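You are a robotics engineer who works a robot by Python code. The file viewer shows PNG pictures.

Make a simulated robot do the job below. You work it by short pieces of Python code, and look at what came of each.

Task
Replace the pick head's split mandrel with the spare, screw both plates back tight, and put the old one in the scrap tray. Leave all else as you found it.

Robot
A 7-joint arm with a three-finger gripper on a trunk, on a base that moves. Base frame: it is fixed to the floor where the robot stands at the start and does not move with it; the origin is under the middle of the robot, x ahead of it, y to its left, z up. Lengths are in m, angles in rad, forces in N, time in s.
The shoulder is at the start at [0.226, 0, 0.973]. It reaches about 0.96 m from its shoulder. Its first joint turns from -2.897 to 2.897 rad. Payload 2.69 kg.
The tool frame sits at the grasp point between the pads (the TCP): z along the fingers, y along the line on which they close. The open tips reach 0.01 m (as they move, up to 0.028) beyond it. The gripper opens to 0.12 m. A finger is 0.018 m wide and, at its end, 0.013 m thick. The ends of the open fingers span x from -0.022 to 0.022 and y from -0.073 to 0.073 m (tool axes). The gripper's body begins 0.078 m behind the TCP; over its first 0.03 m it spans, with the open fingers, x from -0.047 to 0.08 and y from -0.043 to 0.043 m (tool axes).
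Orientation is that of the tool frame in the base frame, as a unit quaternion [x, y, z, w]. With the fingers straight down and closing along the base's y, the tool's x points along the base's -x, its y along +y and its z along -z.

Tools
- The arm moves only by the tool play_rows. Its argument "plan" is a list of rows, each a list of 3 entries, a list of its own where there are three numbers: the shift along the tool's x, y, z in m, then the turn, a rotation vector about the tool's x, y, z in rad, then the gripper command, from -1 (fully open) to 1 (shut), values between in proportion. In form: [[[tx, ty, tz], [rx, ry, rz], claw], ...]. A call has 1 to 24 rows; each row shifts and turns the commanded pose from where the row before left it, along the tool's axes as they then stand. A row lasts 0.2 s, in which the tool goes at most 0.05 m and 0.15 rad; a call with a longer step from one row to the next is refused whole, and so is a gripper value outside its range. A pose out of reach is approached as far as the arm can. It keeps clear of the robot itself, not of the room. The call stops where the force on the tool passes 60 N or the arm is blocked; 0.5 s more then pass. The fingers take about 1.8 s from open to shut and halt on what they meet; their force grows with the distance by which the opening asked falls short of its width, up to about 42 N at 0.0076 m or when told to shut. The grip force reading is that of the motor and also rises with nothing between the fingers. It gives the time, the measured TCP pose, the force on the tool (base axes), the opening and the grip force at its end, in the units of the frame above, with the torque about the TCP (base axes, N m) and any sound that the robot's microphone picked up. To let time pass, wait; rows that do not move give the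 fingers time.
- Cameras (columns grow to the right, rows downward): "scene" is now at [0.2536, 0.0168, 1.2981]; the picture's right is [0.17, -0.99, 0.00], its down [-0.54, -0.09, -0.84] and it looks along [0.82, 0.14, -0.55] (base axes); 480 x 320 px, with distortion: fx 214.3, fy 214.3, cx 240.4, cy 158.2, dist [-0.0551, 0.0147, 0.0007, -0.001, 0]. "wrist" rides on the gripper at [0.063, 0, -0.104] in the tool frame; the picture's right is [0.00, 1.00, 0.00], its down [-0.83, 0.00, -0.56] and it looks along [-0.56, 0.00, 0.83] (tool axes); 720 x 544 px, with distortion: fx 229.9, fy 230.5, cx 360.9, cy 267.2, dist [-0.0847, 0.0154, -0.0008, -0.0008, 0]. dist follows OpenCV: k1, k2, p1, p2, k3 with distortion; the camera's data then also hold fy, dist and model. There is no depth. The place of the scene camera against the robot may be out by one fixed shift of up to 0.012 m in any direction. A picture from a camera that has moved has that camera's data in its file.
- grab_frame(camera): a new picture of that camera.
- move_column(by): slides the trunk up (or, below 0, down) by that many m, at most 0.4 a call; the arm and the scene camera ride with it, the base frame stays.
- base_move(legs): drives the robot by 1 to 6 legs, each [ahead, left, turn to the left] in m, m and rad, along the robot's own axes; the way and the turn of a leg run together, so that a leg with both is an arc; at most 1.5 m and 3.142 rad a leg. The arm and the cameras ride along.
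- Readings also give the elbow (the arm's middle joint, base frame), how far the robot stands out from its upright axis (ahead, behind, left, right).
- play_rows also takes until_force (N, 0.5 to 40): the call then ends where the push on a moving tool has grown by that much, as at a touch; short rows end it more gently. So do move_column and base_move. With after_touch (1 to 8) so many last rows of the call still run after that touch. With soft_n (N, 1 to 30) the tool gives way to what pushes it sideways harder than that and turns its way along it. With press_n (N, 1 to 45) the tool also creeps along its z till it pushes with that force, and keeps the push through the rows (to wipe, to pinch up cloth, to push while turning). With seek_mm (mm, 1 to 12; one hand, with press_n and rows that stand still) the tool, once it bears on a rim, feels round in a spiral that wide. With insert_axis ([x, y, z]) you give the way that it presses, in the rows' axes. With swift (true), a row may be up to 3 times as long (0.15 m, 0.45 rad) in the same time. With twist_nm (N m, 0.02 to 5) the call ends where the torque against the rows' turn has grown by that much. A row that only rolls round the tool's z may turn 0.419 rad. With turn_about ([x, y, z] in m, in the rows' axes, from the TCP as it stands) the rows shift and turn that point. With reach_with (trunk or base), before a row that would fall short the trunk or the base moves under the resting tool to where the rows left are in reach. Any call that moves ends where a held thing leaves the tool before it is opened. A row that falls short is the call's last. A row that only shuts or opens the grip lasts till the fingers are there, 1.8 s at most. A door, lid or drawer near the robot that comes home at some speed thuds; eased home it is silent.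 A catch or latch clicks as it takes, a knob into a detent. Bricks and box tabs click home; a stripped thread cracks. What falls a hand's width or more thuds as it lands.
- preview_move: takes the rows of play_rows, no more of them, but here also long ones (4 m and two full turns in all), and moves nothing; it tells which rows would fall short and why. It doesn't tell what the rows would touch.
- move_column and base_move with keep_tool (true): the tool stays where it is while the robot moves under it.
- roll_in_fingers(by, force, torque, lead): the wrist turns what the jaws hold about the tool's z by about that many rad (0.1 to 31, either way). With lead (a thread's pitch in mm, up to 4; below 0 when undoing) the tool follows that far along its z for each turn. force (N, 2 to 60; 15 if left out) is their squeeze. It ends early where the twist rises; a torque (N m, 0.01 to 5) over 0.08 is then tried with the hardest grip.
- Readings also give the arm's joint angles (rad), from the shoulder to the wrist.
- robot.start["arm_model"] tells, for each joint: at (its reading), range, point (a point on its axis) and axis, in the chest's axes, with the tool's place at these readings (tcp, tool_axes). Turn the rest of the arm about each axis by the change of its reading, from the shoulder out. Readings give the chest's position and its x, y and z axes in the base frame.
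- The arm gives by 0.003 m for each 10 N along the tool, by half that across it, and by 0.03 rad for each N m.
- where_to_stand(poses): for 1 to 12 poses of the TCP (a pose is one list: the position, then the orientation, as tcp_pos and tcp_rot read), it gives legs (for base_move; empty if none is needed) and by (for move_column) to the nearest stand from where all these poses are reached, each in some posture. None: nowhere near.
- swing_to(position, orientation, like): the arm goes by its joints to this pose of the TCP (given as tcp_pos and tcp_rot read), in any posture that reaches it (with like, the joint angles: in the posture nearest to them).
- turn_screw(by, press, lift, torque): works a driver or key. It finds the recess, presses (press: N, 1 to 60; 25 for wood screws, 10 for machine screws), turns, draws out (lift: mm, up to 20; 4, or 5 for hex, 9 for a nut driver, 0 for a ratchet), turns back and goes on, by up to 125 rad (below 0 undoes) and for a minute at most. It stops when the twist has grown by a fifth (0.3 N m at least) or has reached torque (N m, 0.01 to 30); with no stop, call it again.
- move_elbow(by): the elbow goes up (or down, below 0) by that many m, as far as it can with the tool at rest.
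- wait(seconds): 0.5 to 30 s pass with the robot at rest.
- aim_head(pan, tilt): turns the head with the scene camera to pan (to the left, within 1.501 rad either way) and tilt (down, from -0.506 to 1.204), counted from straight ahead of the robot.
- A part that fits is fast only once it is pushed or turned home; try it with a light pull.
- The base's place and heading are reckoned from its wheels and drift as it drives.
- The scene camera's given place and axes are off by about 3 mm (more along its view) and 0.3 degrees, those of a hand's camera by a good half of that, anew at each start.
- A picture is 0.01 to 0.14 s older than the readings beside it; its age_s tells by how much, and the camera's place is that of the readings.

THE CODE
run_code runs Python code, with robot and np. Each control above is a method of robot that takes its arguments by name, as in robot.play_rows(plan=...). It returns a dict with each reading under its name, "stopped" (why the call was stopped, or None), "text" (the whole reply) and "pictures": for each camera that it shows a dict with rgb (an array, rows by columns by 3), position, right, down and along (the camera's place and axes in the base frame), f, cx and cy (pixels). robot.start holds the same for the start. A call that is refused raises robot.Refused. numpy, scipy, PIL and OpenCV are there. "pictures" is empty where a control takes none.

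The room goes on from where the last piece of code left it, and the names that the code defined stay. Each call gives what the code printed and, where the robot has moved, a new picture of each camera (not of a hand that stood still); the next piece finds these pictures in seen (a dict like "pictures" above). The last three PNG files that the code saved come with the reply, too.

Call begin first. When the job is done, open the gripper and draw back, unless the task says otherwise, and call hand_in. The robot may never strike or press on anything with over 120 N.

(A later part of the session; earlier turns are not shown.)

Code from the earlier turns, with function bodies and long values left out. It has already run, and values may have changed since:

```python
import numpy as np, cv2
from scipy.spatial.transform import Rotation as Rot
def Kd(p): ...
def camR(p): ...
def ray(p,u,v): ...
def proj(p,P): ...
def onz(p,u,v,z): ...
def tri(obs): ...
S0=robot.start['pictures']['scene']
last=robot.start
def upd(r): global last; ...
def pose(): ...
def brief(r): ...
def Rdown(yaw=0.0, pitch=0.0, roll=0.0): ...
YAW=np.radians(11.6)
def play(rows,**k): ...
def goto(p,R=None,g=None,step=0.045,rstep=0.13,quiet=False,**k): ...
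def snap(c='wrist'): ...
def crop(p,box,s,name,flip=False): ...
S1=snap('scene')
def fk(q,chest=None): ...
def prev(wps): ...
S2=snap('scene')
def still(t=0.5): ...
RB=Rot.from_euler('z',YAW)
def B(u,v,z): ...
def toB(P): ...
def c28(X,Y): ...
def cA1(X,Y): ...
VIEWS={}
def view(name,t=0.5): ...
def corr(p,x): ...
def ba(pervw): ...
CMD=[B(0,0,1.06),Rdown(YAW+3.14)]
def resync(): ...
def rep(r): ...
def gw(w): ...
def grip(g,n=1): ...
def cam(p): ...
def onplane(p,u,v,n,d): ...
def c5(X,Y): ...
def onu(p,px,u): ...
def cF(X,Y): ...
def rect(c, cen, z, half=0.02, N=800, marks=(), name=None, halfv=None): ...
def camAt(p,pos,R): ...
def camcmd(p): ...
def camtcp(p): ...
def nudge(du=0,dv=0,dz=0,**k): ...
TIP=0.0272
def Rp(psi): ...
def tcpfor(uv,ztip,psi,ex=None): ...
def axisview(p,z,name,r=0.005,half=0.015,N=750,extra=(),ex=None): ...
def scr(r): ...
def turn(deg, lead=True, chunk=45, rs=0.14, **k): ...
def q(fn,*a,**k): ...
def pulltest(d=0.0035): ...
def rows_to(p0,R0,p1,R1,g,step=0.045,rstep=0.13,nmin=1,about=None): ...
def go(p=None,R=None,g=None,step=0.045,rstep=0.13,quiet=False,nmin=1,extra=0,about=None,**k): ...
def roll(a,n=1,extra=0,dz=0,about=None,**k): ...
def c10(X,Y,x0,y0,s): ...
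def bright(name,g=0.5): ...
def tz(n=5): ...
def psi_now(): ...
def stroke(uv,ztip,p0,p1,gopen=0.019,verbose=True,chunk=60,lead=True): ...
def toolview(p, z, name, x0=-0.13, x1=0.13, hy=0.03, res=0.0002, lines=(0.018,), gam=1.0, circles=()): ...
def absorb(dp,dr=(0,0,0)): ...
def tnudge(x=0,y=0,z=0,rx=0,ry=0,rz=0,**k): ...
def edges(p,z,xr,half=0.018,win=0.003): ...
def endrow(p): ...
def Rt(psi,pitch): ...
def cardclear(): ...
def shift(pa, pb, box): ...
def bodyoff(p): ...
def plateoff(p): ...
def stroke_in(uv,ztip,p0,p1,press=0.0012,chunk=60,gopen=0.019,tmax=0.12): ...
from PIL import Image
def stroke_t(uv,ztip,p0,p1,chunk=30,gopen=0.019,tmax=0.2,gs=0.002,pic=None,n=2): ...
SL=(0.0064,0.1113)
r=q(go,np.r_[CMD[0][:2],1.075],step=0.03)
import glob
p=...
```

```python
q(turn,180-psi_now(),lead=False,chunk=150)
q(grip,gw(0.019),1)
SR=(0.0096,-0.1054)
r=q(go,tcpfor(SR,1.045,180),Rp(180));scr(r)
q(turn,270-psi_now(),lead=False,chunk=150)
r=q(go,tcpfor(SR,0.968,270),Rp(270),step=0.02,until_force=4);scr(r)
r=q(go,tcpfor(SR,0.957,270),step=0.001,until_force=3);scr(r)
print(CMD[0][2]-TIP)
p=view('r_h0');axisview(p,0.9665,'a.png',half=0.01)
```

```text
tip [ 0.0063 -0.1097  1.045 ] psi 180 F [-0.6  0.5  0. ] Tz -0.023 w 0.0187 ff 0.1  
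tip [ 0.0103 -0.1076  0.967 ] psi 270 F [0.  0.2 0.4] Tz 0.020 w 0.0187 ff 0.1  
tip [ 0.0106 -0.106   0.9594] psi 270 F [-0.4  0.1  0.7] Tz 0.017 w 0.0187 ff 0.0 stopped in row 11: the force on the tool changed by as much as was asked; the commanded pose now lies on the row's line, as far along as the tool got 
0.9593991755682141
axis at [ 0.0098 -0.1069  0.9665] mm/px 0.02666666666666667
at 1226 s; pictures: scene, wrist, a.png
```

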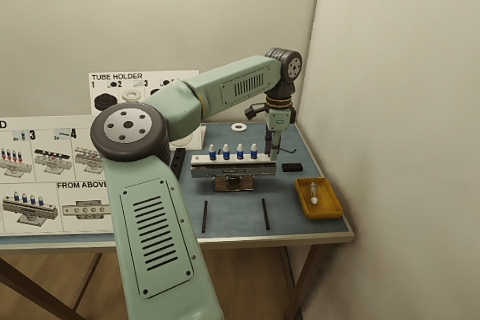

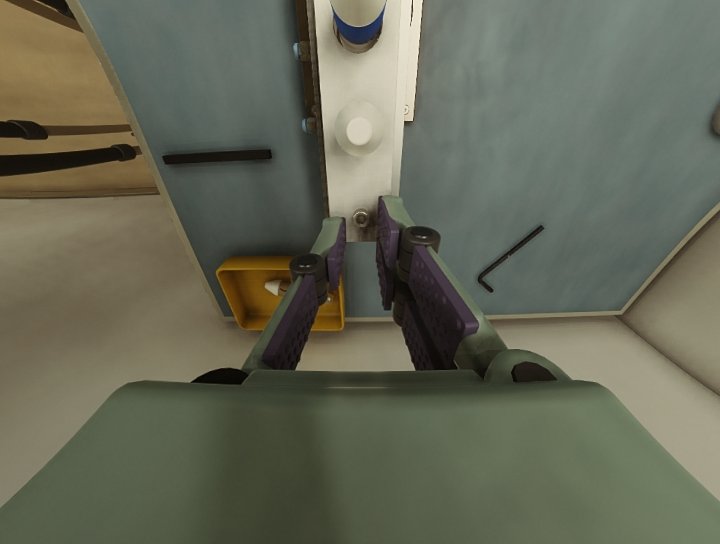

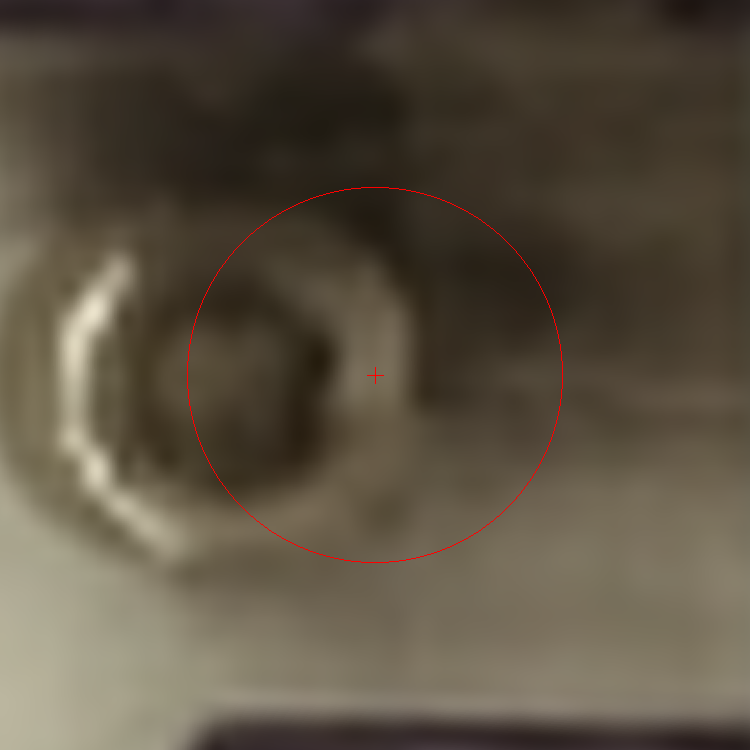

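```python
SR=(0.0096,-0.1038)
r=q(nudge,dz=0.002)
r=q(go,tcpfor(SR,0.9607,270),Rp(270),step=0.002);scr(r)
p=view('r_h1');axisview(p,0.966,'a.png',half=0.01)
```

```text
tip [ 0.0106 -0.1055  0.9629] psi 270 F [0.1 0.2 0.8] Tz 0.001 w 0.0187 ff 0.0  
axis at [ 0.0106 -0.1055  0.966 ] mm/px 0.02666666666666667
at 1227 s; pictures: scene, wrist, a.png
```

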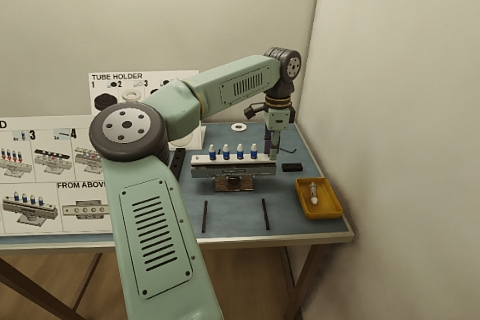

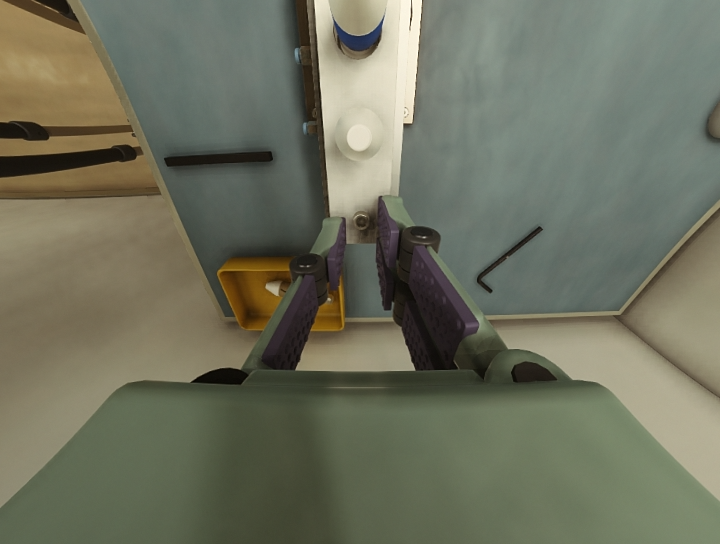

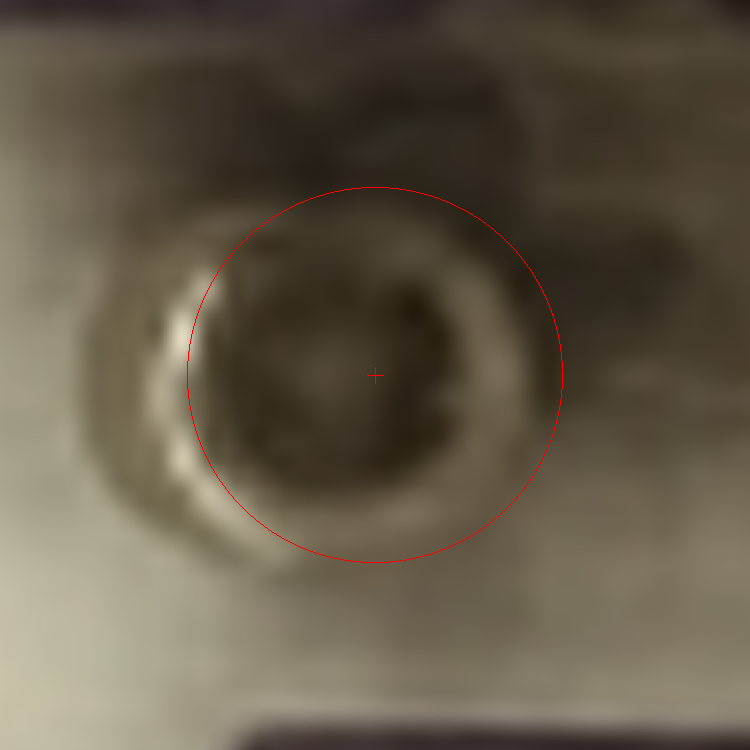

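```python
def tighten(uv,ztip,p0,maxdeg,chunk=15,pic=None,n=2):
    q(grip,gw(0.019),1)
    d=p0-psi_now()
    if abs(d)>1:
        q(nudge,dz=0.0015);q(turn,d,lead=False,chunk=150)
    q(go,tcpfor(uv,ztip,p0),Rp(p0),step=0.004)
    if pic: view(pic)
    r=q(grip,gw(0.002),2);w0=r['width'];assert 0.0075<w0<0.012,('grip width',w0)
    print('w0',w0,'F0',RB.inv().apply(r['contact_force']).round(0),'z %.4f'%(r['tcp_pos'][2]-TIP))
    T=[]
    for i in range(int(maxdeg/chunk)):
        r=q(turn,-chunk,lead=False,chunk=150)[-1]
        t,F=tz(n);T.append(t)
        print('  psi %.0f Tz %.3f (%.2f)'%(psi_now(),t,r['tz']),F,'w',last['width'],'z %.4f'%(last['tcp_pos'][2]-TIP),[l for l in r['text'].split('\n') if 'sound' in l or 'hear' in l or 'microphone' in l] or '')
        if r['stopped'] or np.linalg.norm(F)>8 or abs(last['width']-w0)>0.0007: print('guard',r['stopped']);break
        if max(T)>0.1 and t<max(T)-0.03: print('topped');break
    return T
SR=(0.0096,-0.1038)
T=tighten(SR,0.9602,270,180)
```

```text
w0 0.0098 F0 [-1.  1. -1.] z 0.9604
  psi 255 Tz 0.033 (0.14) [-2.1 -1.3  0.2] w 0.01 z 0.9611 
  psi 240 Tz 0.030 (0.01) [ 0.1 -0.4  2.6] w 0.01 z 0.9600 
  psi 225 Tz -0.070 (-0.05) [-0.1  0.3  2.7] w 0.0095 z 0.9609 
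  psi 210 Tz 0.059 (0.10) [0.1 0.9 2.6] w 0.0087 z 0.9615 
guard None
at 1236 s; pictures: scene, wrist
```

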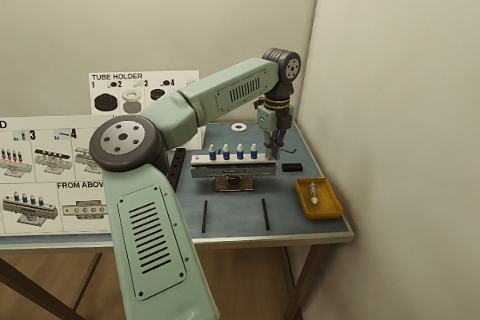

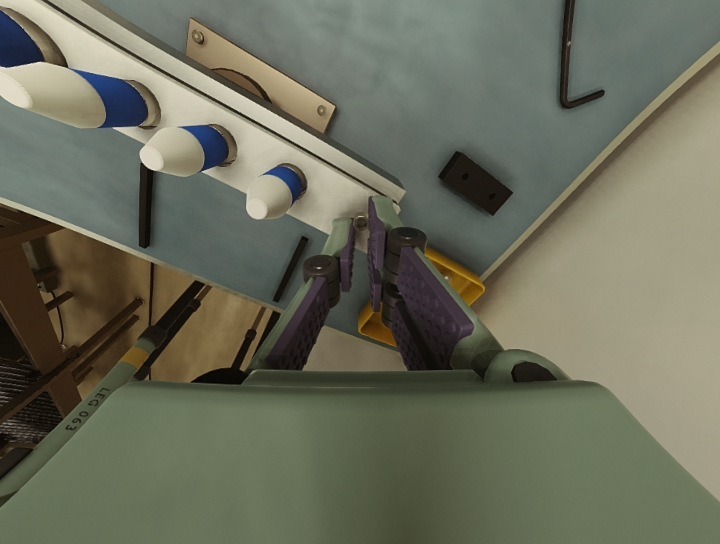

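```python
def creep(maxdeg,chunk=5,n=2,dw=0.0005):
    w0=last['width'];T=[]
    for i in range(int(maxdeg/chunk)):
        r=q(turn,-chunk,lead=False,chunk=150)[-1]
        t,F=tz(n);T.append(t)
        print('  psi %.0f Tz %.3f (%.2f)'%(psi_now(),t,r['tz']),F,'w',last['width'],'z %.4f'%(last['tcp_pos'][2]-TIP),[l for l in r['text'].split('\n') if 'sound' in l or 'hear' in l or 'microphone' in l] or '')
        if r['stopped'] or np.linalg.norm(F)>8 or abs(last['width']-w0)>dw: print('guard',r['stopped']);break
    return T
T=creep(60)
```

```text
psi 205 Tz 0.085 (0.15) [ 0.8 -0.9  0.1] w 0.0087 z 0.9614 
  psi 200 Tz 0.073 (0.13) [-1.  -2.1  0.2] w 0.0087 z 0.9615 
  psi 195 Tz 0.091 (0.10) [-0.8 -3.5  0.1] w 0.0087 z 0.9615 
  psi 190 Tz 0.089 (0.15) [-1.3 -2.4 -0.5] w 0.0088 z 0.9615 
  psi 185 Tz 0.091 (0.21) [-1.  -2.2 -0.2] w 0.0094 z 0.9615 
guard None
at 1244 s; pictures: scene, wrist
```

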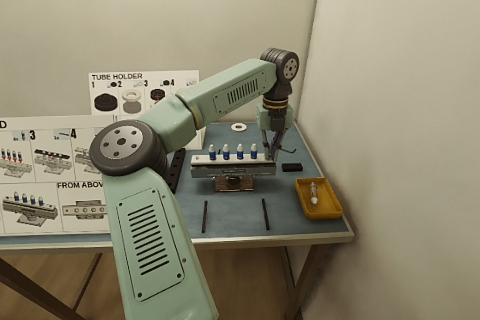

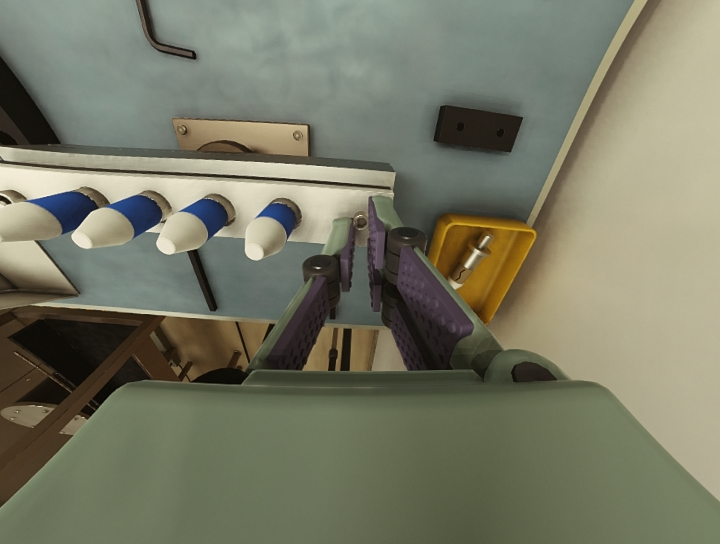

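```python
def hexpic(uv,psi,name,z=0.9615,zt=0.966,nf=4):
    q(grip,gw(0.019),1)
    d=psi-psi_now()
    if abs(d)>1:
        q(nudge,dz=0.0015);q(turn,d,lead=False,chunk=150)
    q(go,tcpfor(uv,z,psi),Rp(psi),step=0.004)
    p=view(name)
    acc=[p['rgb'].astype(float)]+[snap()['rgb'].astype(float) for i in range(nf-1)]
    p['rgb']=np.mean(acc,0).round().astype('u1');VIEWS[name]=p
    im=Image.fromarray(p['rgb']).crop((345,205,377,237)).resize((480,480),Image.LANCZOS)
    a=np.array(im).astype(float);a=(a-a.min())/(a.max()-a.min());return (a**0.8*255).astype('u1')
SR=(0.0096,-0.1043)
H=[hexpic(SR,180,'rx0')]
for k in range(3):
    T=tighten(SR,0.9606,180,30,chunk=10,n=1)
    H.append(hexpic(SR,180,'rx%d'%(k+1)))
Image.fromarray(np.hstack(H)).save('a.png')
```

```text
w0 0.0092 F0 [-0.  0.  1.] z 0.9596
  psi 170 Tz 0.006 (0.13) [-0.3  1.3 -0.3] w 0.0093 z 0.9617 
  psi 160 Tz 0.030 (0.11) [0.5 2.3 0.1] w 0.0102 z 0.9607 
guard None
w0 0.0094 F0 [-1.  2. -1.] z 0.9601
  psi 170 Tz 0.010 (0.15) [ 0.2  1.6 -0.1] w 0.0094 z 0.9613 
  psi 160 Tz 0.065 (0.13) [ 0.3  2.1 -0.1] w 0.0101 z 0.9619 
  psi 150 Tz 0.082 (0.05) [0.3 3.4 2.4] w 0.0101 z 0.9618 
w0 0.0088 F0 [-1.  1.  0.] z 0.9615
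  psi 170 Tz 0.099 (0.17) [0.5 1.9 2.4] w 0.0094 z 0.9615 
  psi 160 Tz 0.054 (0.14) [-0.1  1.8 -0.3] w 0.0094 z 0.9610 
  psi 150 Tz 0.027 (0.15) [-1.2  2.3  2. ] w 0.01 z 0.9623 
guard None
at 1273 s; pictures: scene, wrist, a.png
```

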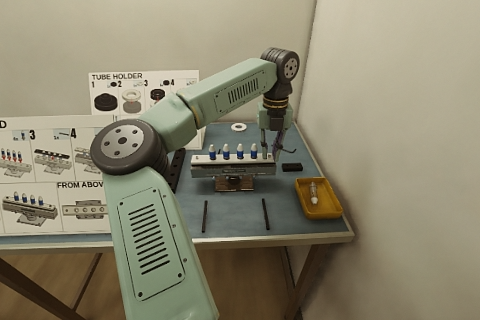

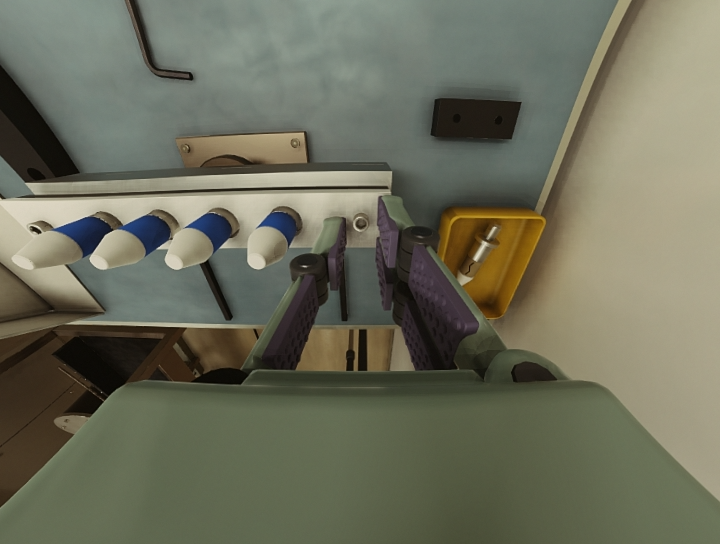

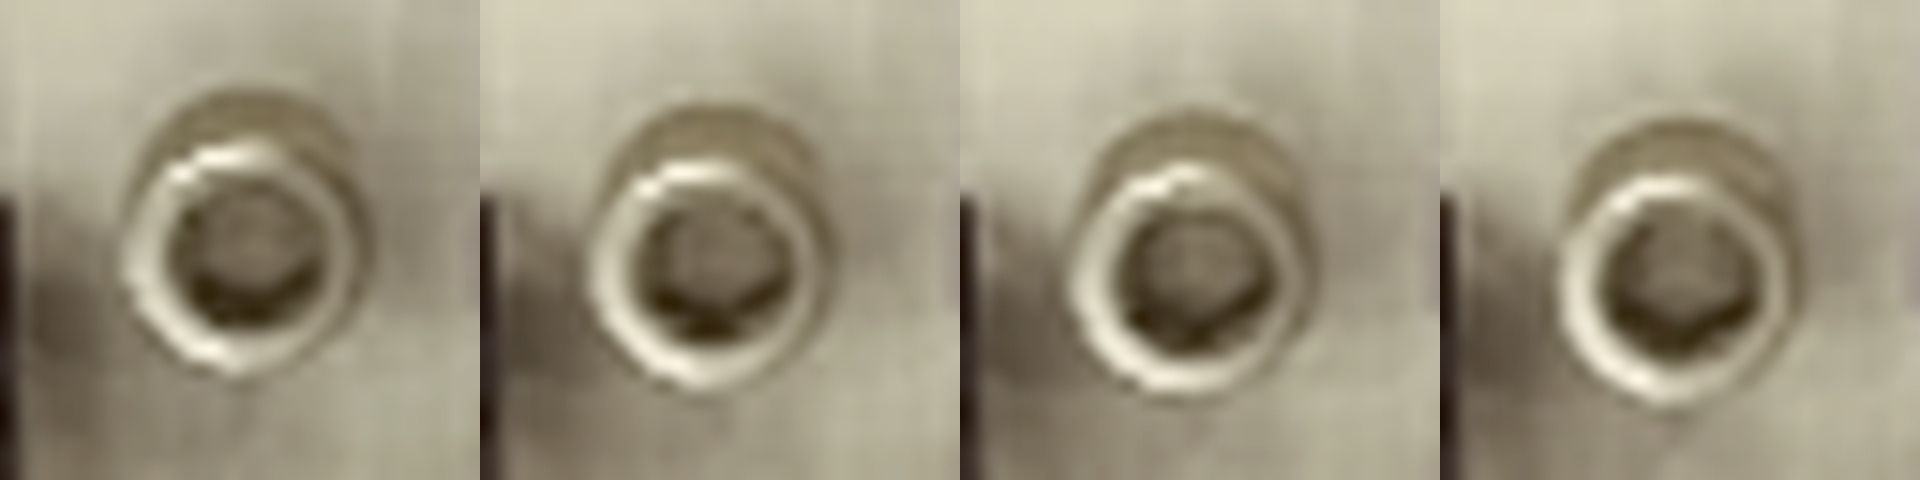

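```python
out=[]
for nm in ['g40','g20','g10','sR1','sR2','sR3','sL1','sL2','l_h1','rx3']:
    p=VIEWS[nm]
    b=toB(p['tcp']);R=Rot.from_quat(p['rot'])
    ps=np.degrees(np.arctan2(*(RB.inv().apply(R.apply([-1,0,0]))[[1,0]])))%360
    print(nm,b,round(ps))
    uv=(0.0096,-0.1045) if b[1]<0 else (0.006,0.111)
    rect(camtcp(p),uv,0.9662,half=0.009,N=380,marks=[],name='c.png')
    a=np.array(Image.open('c.png').convert('RGB')).astype(float);a=(a-a.min())/(a.max()-a.min());out.append((a**0.8*255).astype('u1'))
Image.fromarray(np.vstack([np.hstack(out[:5]),np.hstack(out[5:])])).save('a.png')
import os;os.remove('c.png')
```

```text
g40 [-0.1313  0.0001  0.9704] 90
g20 [-0.1313  0.0001  0.9704] 90
g10 [-0.1313  0.0001  0.9704] 90
sR1 [ 0.0105 -0.1053  1.0042] 90
sR2 [ 0.011  -0.1064  0.9873] 90
sR3 [ 0.0092 -0.1053  0.988 ] 90
sL1 [0.0131 0.1108 1.0011] 360
sL2 [0.0118 0.1106 0.9887] 360
l_h1 [-0.0017  0.109   0.9875] 180
rx3 [ 0.0041 -0.1054  0.9875] 180
at 1273 s; pictures: a.png
```

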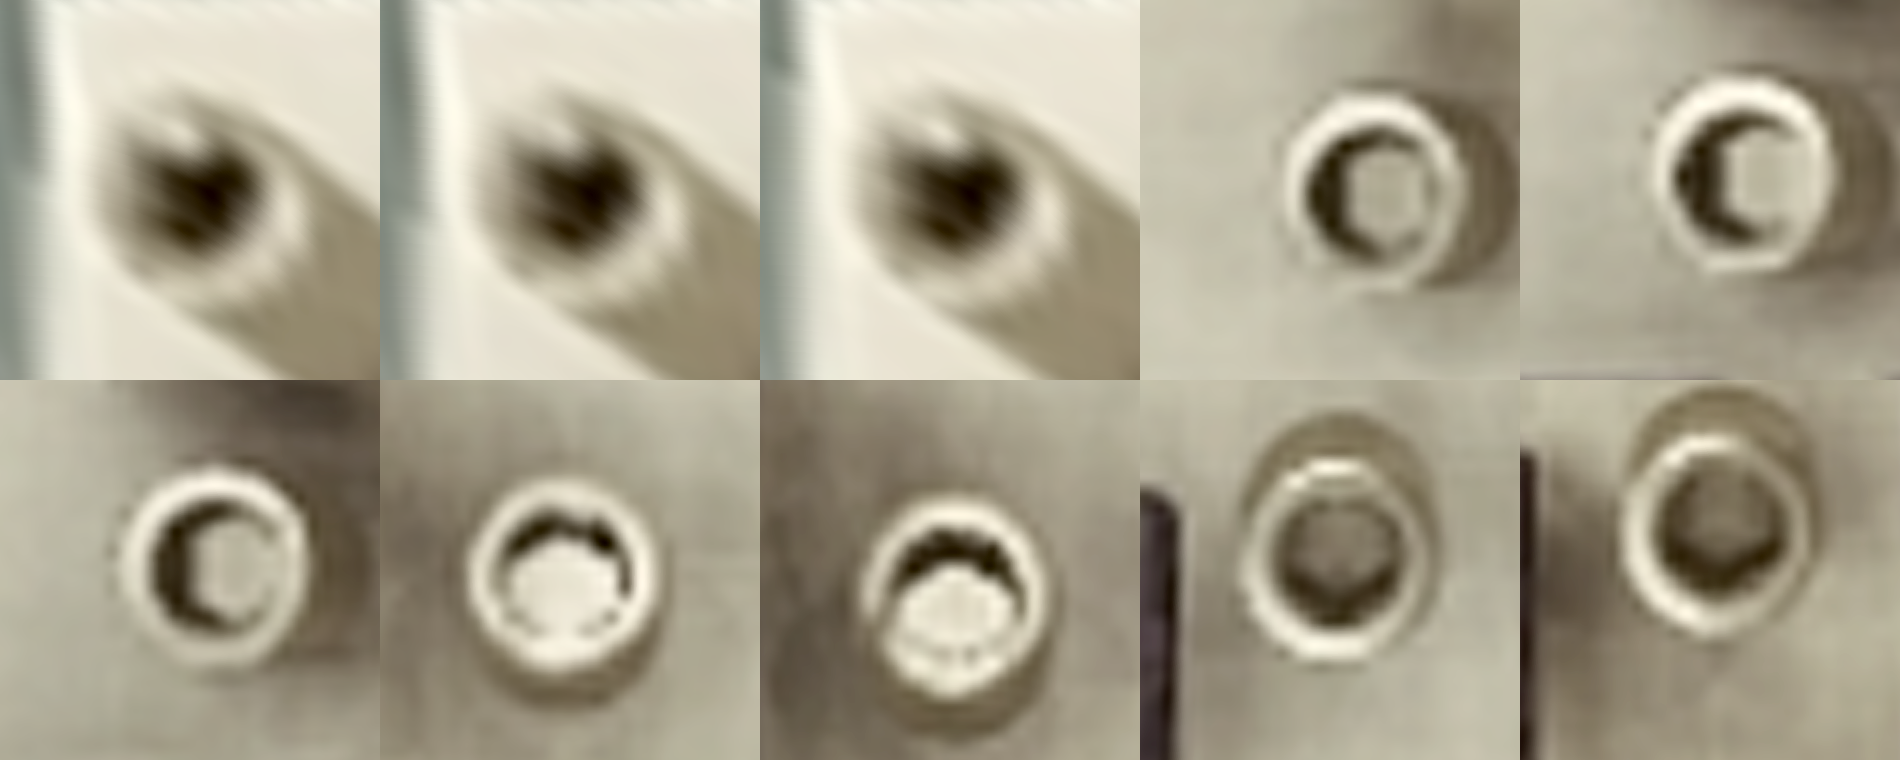

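```python
r=q(go,np.r_[CMD[0][:2],1.07],step=0.03);scr(r)
SL=(0.0064,0.1113)
r=q(go,tcpfor(SL,1.043,180),Rp(180));scr(r)
r=q(go,tcpfor(SL,0.969,180),Rp(180),step=0.02,until_force=4);scr(r)
H=[hexpic(SL,180,'lx0',z=0.962)]
for k in range(2):
    T=tighten(SL,0.9613,180,30,chunk=10,n=1)
    H.append(hexpic(SL,180,'lx%d'%(k+1),z=0.962))
Image.fromarray(np.hstack(H)).save('a.png')
```

```text
tip [ 0.0094 -0.1064  1.0469] psi 180 F [ 0.6 -0.3  0. ] Tz 0.012 w 0.0189 ff 0.1  
tip [0.0064 0.1123 1.0433] psi 180 F [-0.8  0.1 -1.3] Tz -0.050 w 0.0189 ff 0.0  
tip [0.0067 0.1113 0.9692] psi 180 F [-0.2  0.6  0.6] Tz -0.044 w 0.0189 ff 0.1  
w0 0.01 F0 [ 1.  2. -0.] z 0.9612
  psi 170 Tz -0.028 (-0.04) [-0.5  2.5  0. ] w 0.0092 z 0.9617 
guard None
w0 0.0094 F0 [-1.  2. -0.] z 0.9618
  psi 170 Tz -0.044 (-0.07) [-0.5  3.1  0.4] w 0.0095 z 0.9621 
  psi 160 Tz 0.054 (0.10) [ 0.4  3.6 -0.2] w 0.0089 z 0.9615 
  psi 150 Tz 0.078 (0.11) [-2.6  4.2  0. ] w 0.0093 z 0.9613
at 1296 s; pictures: scene, wrist, a.png
```

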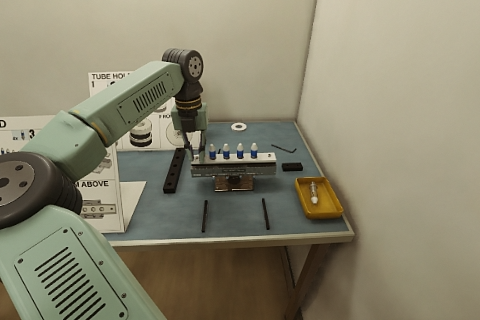

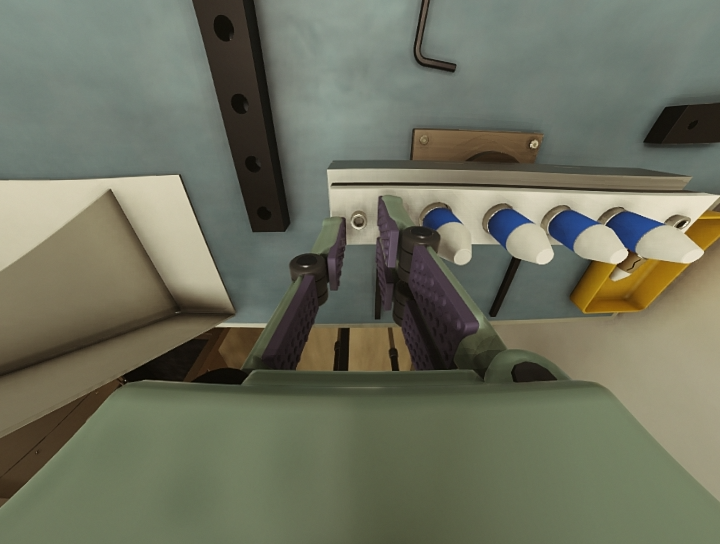

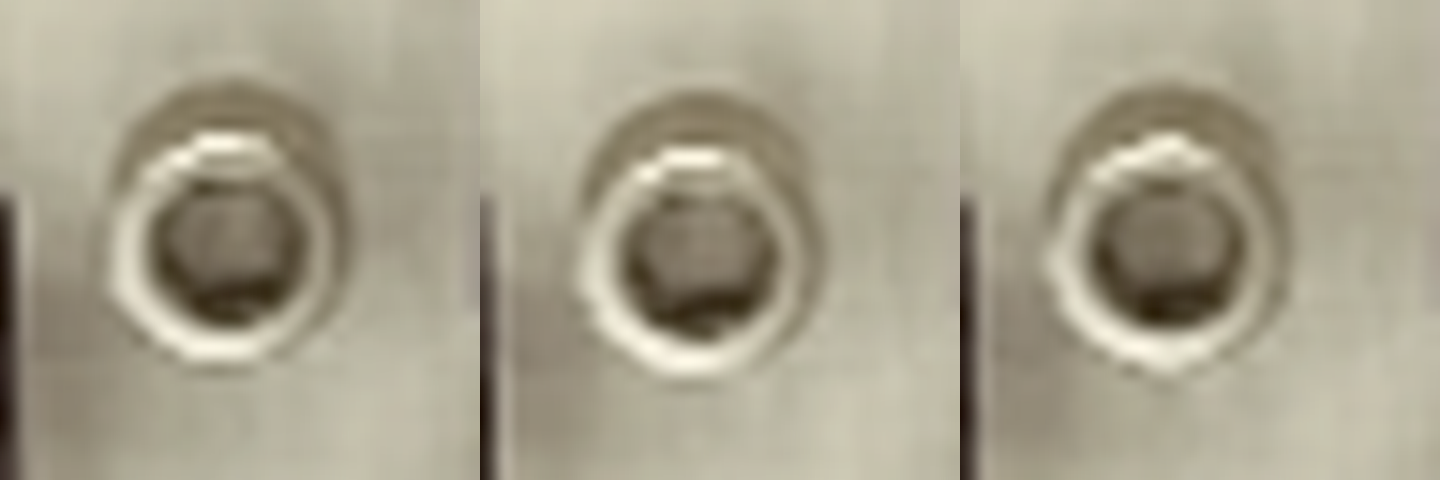

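```python
q(nudge,dz=0.008)
EX=-0.0065
SL=(0.0066,0.1113)
r=q(go,tcpfor(SL,0.970,160),Rp(160),step=0.01);scr(r)
r=q(go,tcpfor(SL,0.9618,160),Rp(160),step=0.002,until_force=4);scr(r)
p=view('lm0');axisview(p,0.9662,'a.png',half=0.012)
```

```text
tip [0.0057 0.1093 0.9695] psi 160 F [ 1.1 -0.   0.4] Tz -0.048 w 0.0188 ff 0.0  
tip [0.006  0.1092 0.962 ] psi 160 F [-0.4  0.3  0.1] Tz -0.019 w 0.0188 ff 0.1  
axis at [0.006  0.1093 0.9662] mm/px 0.032
at 1299 s; pictures: scene, wrist, a.png
```

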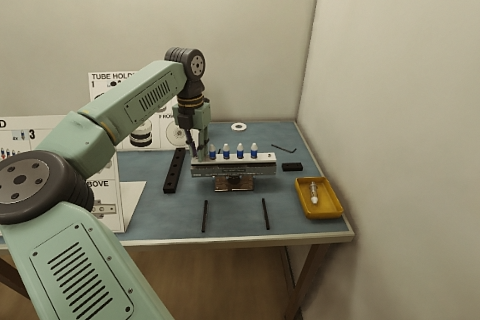

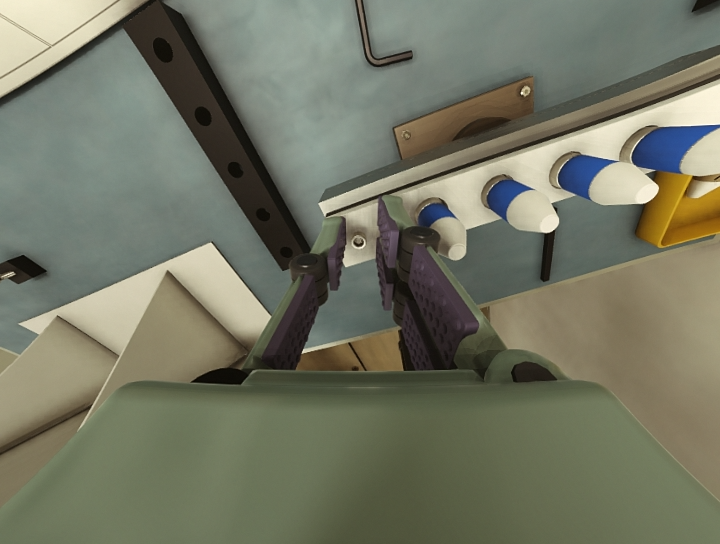

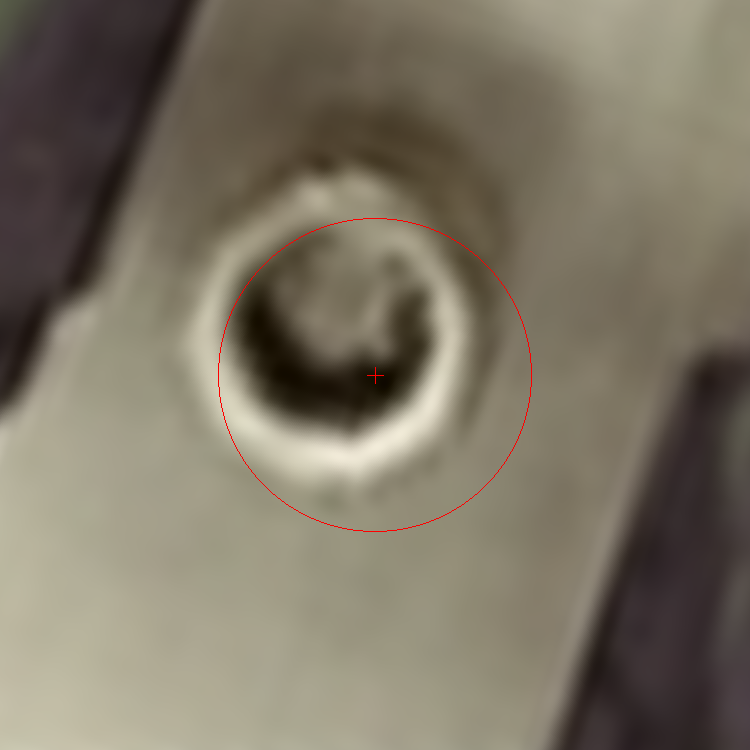

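```python
q(nudge,du=0.0016,dv=0.0008,dz=-0.0005)
p=view('lm1');axisview(p,0.9662,'a.png',half=0.012)
def nip(maxdeg=60,chunk=5,n=2,tlim=0.22):
    r=q(grip,gw(0.001),2);w0=r['width'];print('w0',w0,r['finger_force'],'F0',RB.inv().apply(r['contact_force']).round(0),'z %.4f'%(r['tcp_pos'][2]-TIP))
    assert 0.0075<w0<0.012
    wm=w0
    for i in range(int(maxdeg/chunk)):
        r=q(turn,-chunk,lead=False,chunk=150)[-1]
        t,F=tz(n);w=last['width'];wm=min(wm,w)
        print('  psi %.0f Tz %.3f (%.2f)'%(psi_now(),t,r['tz']),F,'w',w,'z %.4f'%(last['tcp_pos'][2]-TIP),[l for l in r['text'].split('\n') if 'sound' in l or 'hear' in l or 'microphone' in l] or '')
        if r['stopped'] or np.linalg.norm(F)>8 or w-wm>0.0005 or w<0.0078: print('guard',r['stopped']);break
        if t>tlim or r['tz']>tlim+0.1: print('limit');break
    q(grip,gw(0.019),2)
nip()
```

```text
axis at [0.0066 0.1107 0.9662] mm/px 0.032
w0 0.0089 41.5 F0 [1. 2. 0.] z 0.9604
  psi 155 Tz 0.050 (0.05) [-0.1  2.2  0. ] w 0.0089 z 0.9605 
  psi 150 Tz 0.080 (0.19) [-0.6  2.1  0.2] w 0.0093 z 0.9600 
  psi 145 Tz 0.070 (0.17) [-2.9  1.5  0.1] w 0.0093 z 0.9615 
  psi 140 Tz 0.048 (0.16) [-0.7  1.8 -0.3] w 0.0095 z 0.9614 
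guard None
at 1308 s; pictures: scene, wrist, a.png
```

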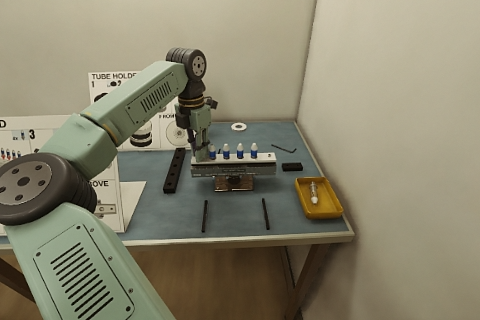

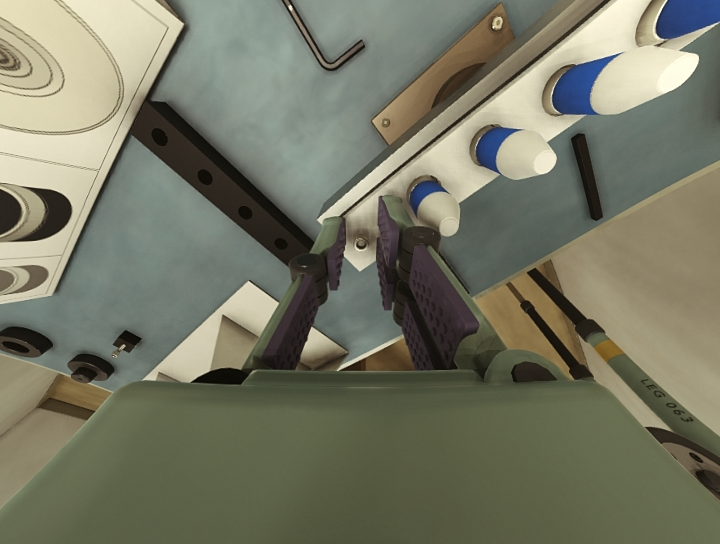

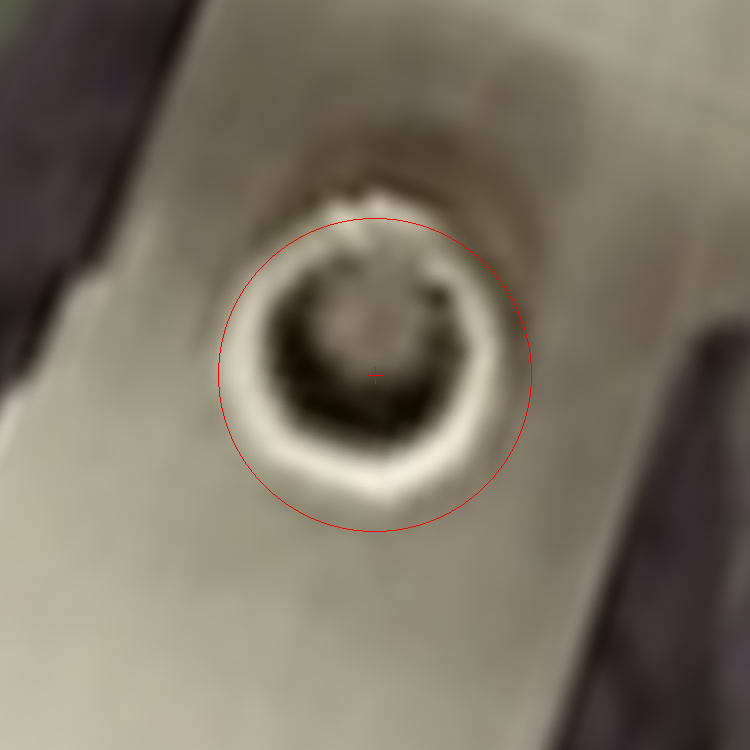

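```python
r=q(go,np.r_[CMD[0][:2],1.07],step=0.03);scr(r)
q(turn,185-psi_now(),lead=False,chunk=150)
SR=(0.0108,-0.1045)
r=q(go,tcpfor(SR,1.043,185),Rp(185));scr(r)
r=q(go,tcpfor(SR,0.969,185),Rp(185),step=0.02,until_force=4);scr(r)
r=q(go,tcpfor(SR,0.9610,185),Rp(185),step=0.002,until_force=4);scr(r)
p=view('rm0');axisview(p,0.9662,'a.png',half=0.012)
```

```text
tip [0.008  0.1097 1.0419] psi 140 F [ 0.3 -0.7 -0.1] Tz -0.012 w 0.0194 ff 0.2  
tip [ 0.0111 -0.104   1.0449] psi 185 F [ 1.1  0.7 -0.2] Tz -0.016 w 0.0194 ff 0.1  
tip [ 0.0127 -0.1053  0.9706] psi 185 F [0.1 0.8 0. ] Tz 0.015 w 0.0194 ff 0.0  
tip [ 0.0111 -0.1056  0.9611] psi 185 F [ 0.2 -0.4 -0.9] Tz 0.008 w 0.0194 ff 0.0  
axis at [ 0.0112 -0.1055  0.9662] mm/px 0.032
at 1318 s; pictures: scene, wrist, a.png
```

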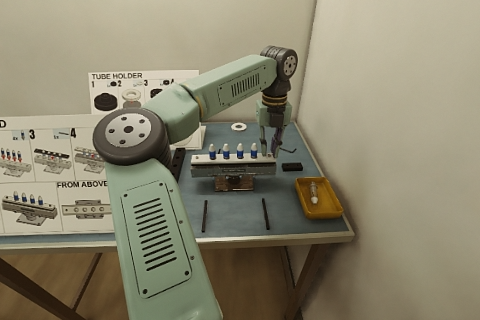

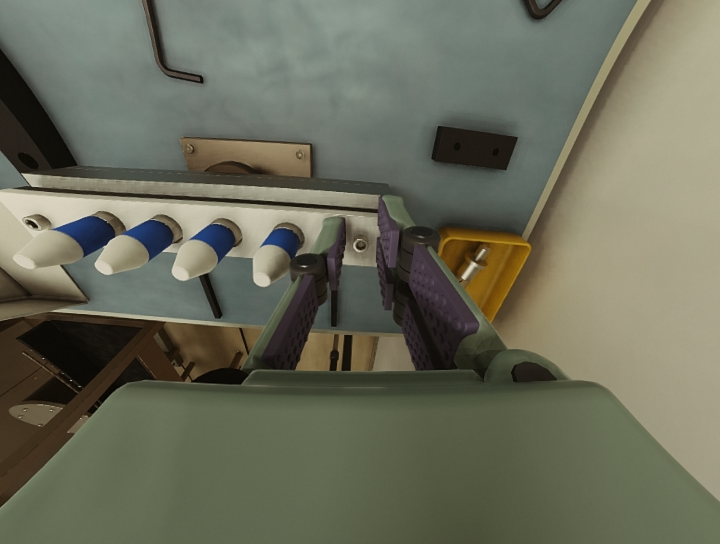

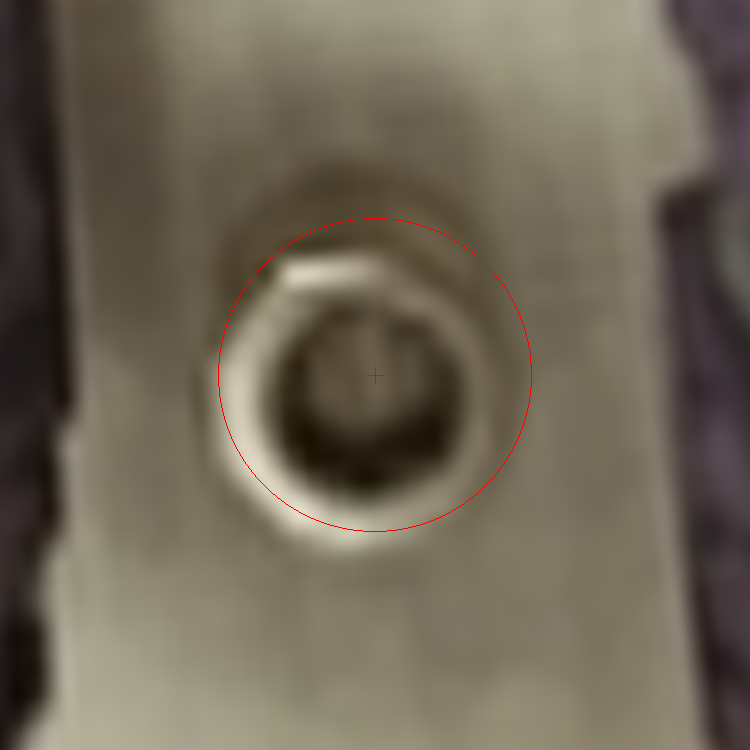

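```python
q(nudge,du=-0.0004,dv=0.0004,dz=-0.0003)
nip()
q(nudge,dz=0.001)
r=q(go,tcpfor((0.0104,-0.1042),0.9612,180),Rp(180),step=0.002);scr(r)
p=view('rm1');axisview(p,0.9662,'a.png',half=0.012)
```

```text
w0 0.0088 41.9 F0 [-1.  1. -1.] z 0.9609
  psi 180 Tz 0.031 (0.07) [3.  1.7 0.5] w 0.0088 z 0.9609 
  psi 175 Tz 0.079 (0.14) [-0.7  2.3  0.3] w 0.0088 z 0.9629 
  psi 170 Tz 0.052 (0.13) [-0.9  2.7 -0. ] w 0.0092 z 0.9611 
  psi 165 Tz 0.084 (0.20) [ 2.1  1.8 -0.2] w 0.0092 z 0.9614 
  psi 160 Tz 0.102 (0.16) [0.3 3.  0.1] w 0.0096 z 0.9623 
guard None
tip [ 0.0108 -0.1056  0.9618] psi 180 F [0.3 0.  0.1] Tz 0.010 w 0.0189 ff 0.1  
axis at [ 0.0108 -0.1056  0.9662] mm/px 0.032
at 1329 s; pictures: scene, wrist, a.png
```

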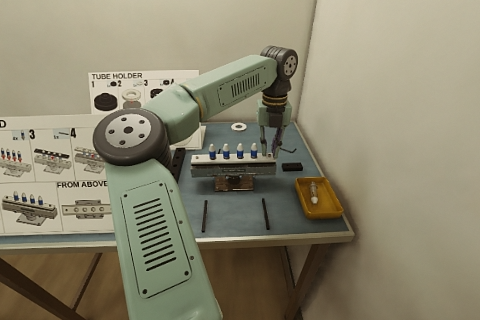

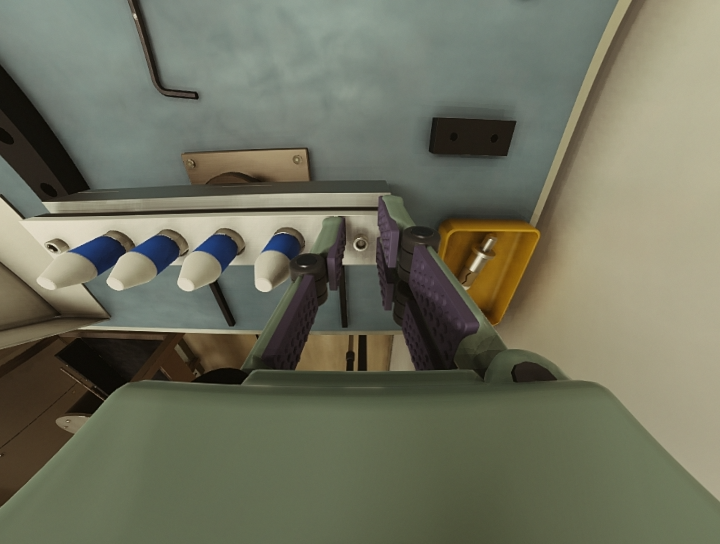

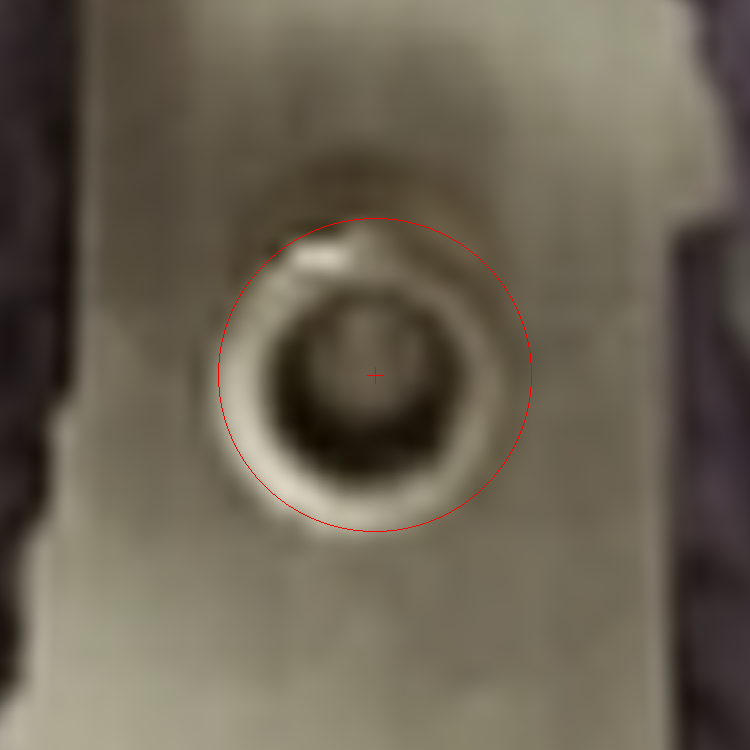

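```python
EX=0.0065
r=q(go,np.r_[CMD[0][:2],1.08],step=0.03);scr(r)
f=VIEWS['f1'];print(toB(f['tcp']),f['rot'],f['q'],last['joint angles'])
q(turn,0-psi_now() if False else 90-psi_now(),lead=False,chunk=150)
r=q(go,B(-0.08,-0.05,1.08));scr(r)
print(prev([(B(-0.08,-0.05,1.08),Rp(0)),(B(-0.09,-0.06,1.05),Rdown(YAW,0.6)),(f['tcp'],Rot.from_quat(f['rot']))]))
```

```text
tip [ 0.0225 -0.1051  1.0549] psi 180 F [0.7 0.6 0.4] Tz -0.014 w 0.0189 ff 0.1  
[-0.0688 -0.0606  0.9711] [-0.098  0.951  0.031  0.292] [-1.225, 1.799, 1.265, 2.288, 1.777, 1.491, 1.822] [-0.707, 2.056, 1.424, 1.216, 1.148, 1.859, -0.813]
tip [-0.0792 -0.0572  1.0538] psi 90 F [-0.6  0.3  0.1] Tz -0.016 w 0.0189 ff 0.1  
every row is in reach
{'stopped': None, 'text': 'every row is in reach', 'every row is in reach': '', 'pictures': {}}
at 1335 s; pictures: scene, wrist
```

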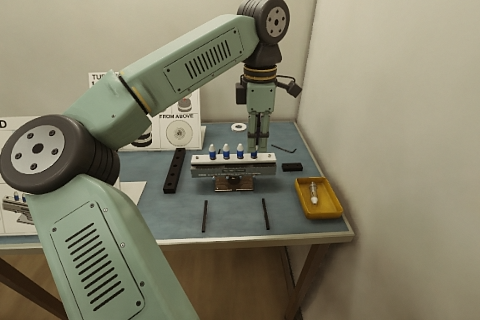

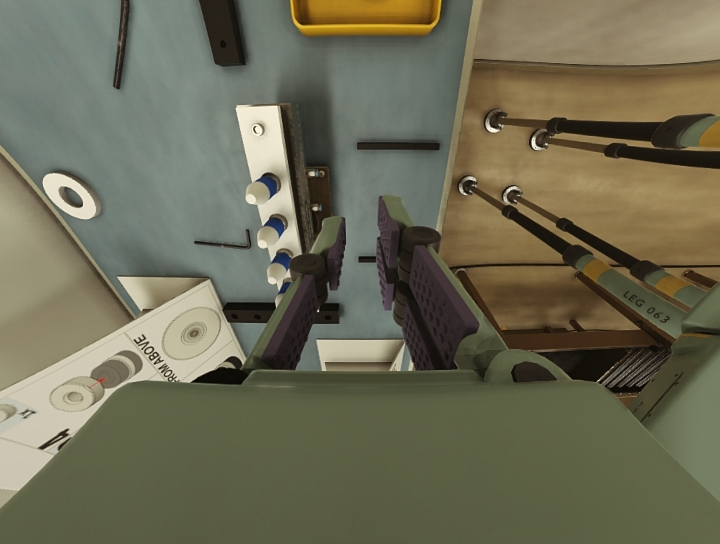

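```python
r=q(go,B(-0.08,-0.05,1.08),Rp(0));
r=q(go,B(-0.10,-0.06,1.05),Rdown(YAW,0.6),g=-1,extra=2)
q(grip,-1,2)
r=q(go,B(-0.10,-0.06,0.97),until_force=5)
r=go(B(-0.07,-0.06,0.97),until_force=5)
p=view('f2')
f=VIEWS['f1']
Image.fromarray(np.vstack([f['rgb'],p['rgb']])).save('a.png')
```

```text
B [-0.072  -0.0619  0.9714] err mm [-2.  -1.9  1.4] mrad [-1.  2.  4.] F [ 0.1 -0.5  0.3] T [-0.01  0.02  0.01] w 0.1195 ff 0.2 el [0.37 0.31 1.13]
at 1345 s; pictures: scene, wrist, a.png
```

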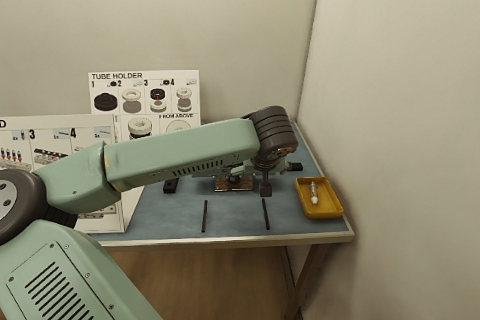

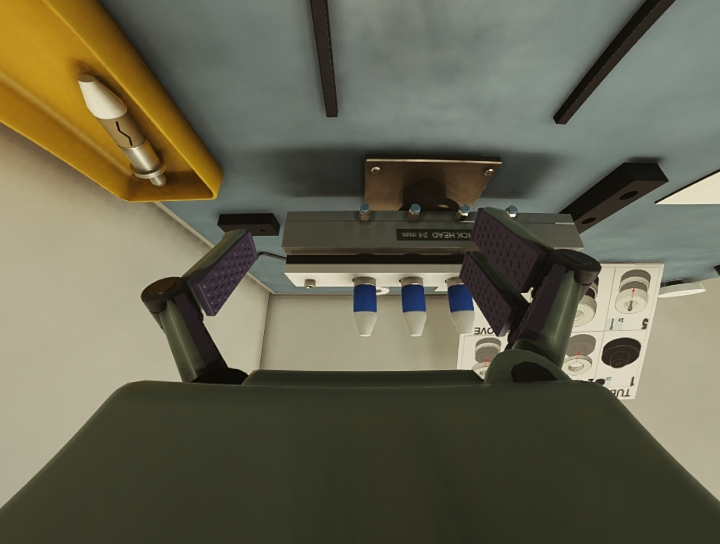

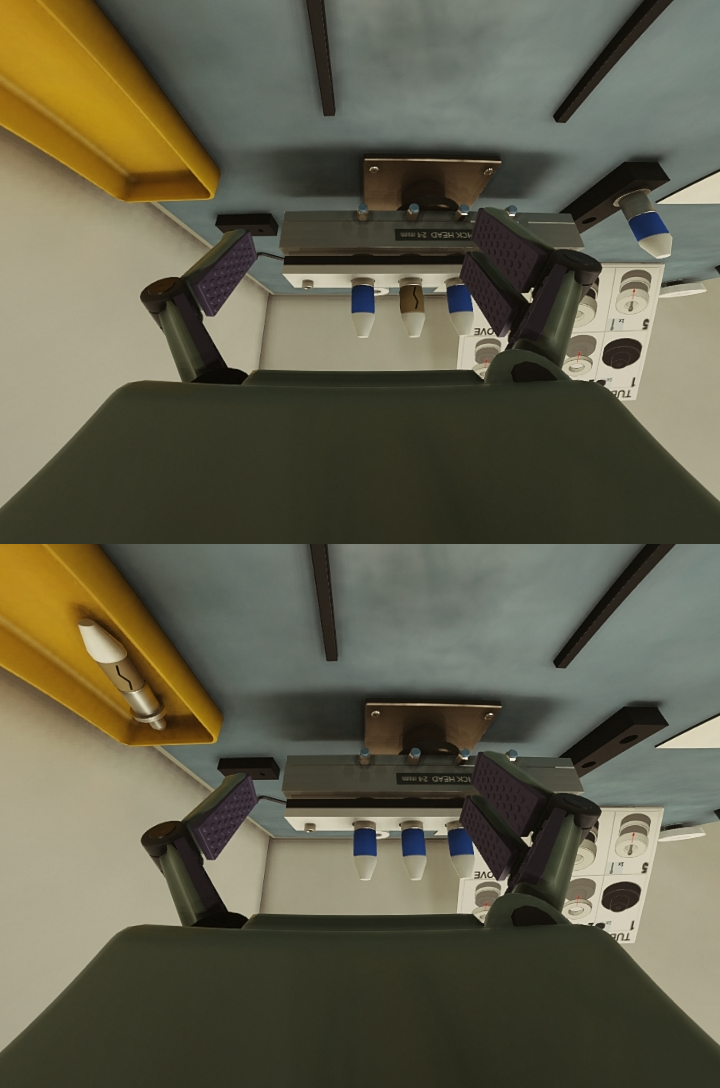

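```python
def cr(p,box,s=7):
    im=Image.fromarray(p['rgb']).crop(box);im=im.resize((im.width*s,im.height*s),Image.LANCZOS).rotate(180)
    return (255*(np.array(im)/255.)**0.75).astype('u1')
Image.fromarray(np.vstack([cr(VIEWS['f1'],(270,230,480,345),6),cr(VIEWS['f2'],(272,229,482,344),6)])).save('a.png')
r=go(B(-0.075,0.06,0.97),until_force=5)
p=view('f3')
Image.fromarray(cr(p,(250,230,480,345),6)).save('b.png')
```

```text
B [-0.0767  0.0578  0.9719] err mm [-1.7 -2.2  1.9] mrad [-1. -0.  3.] F [-0.4 -0.6 -1.1] T [-0.03  0.01  0.03] w 0.1195 ff 0.0 el [0.26 0.35 1.09]
at 1351 s; pictures: scene, wrist, a.png, b.png
```

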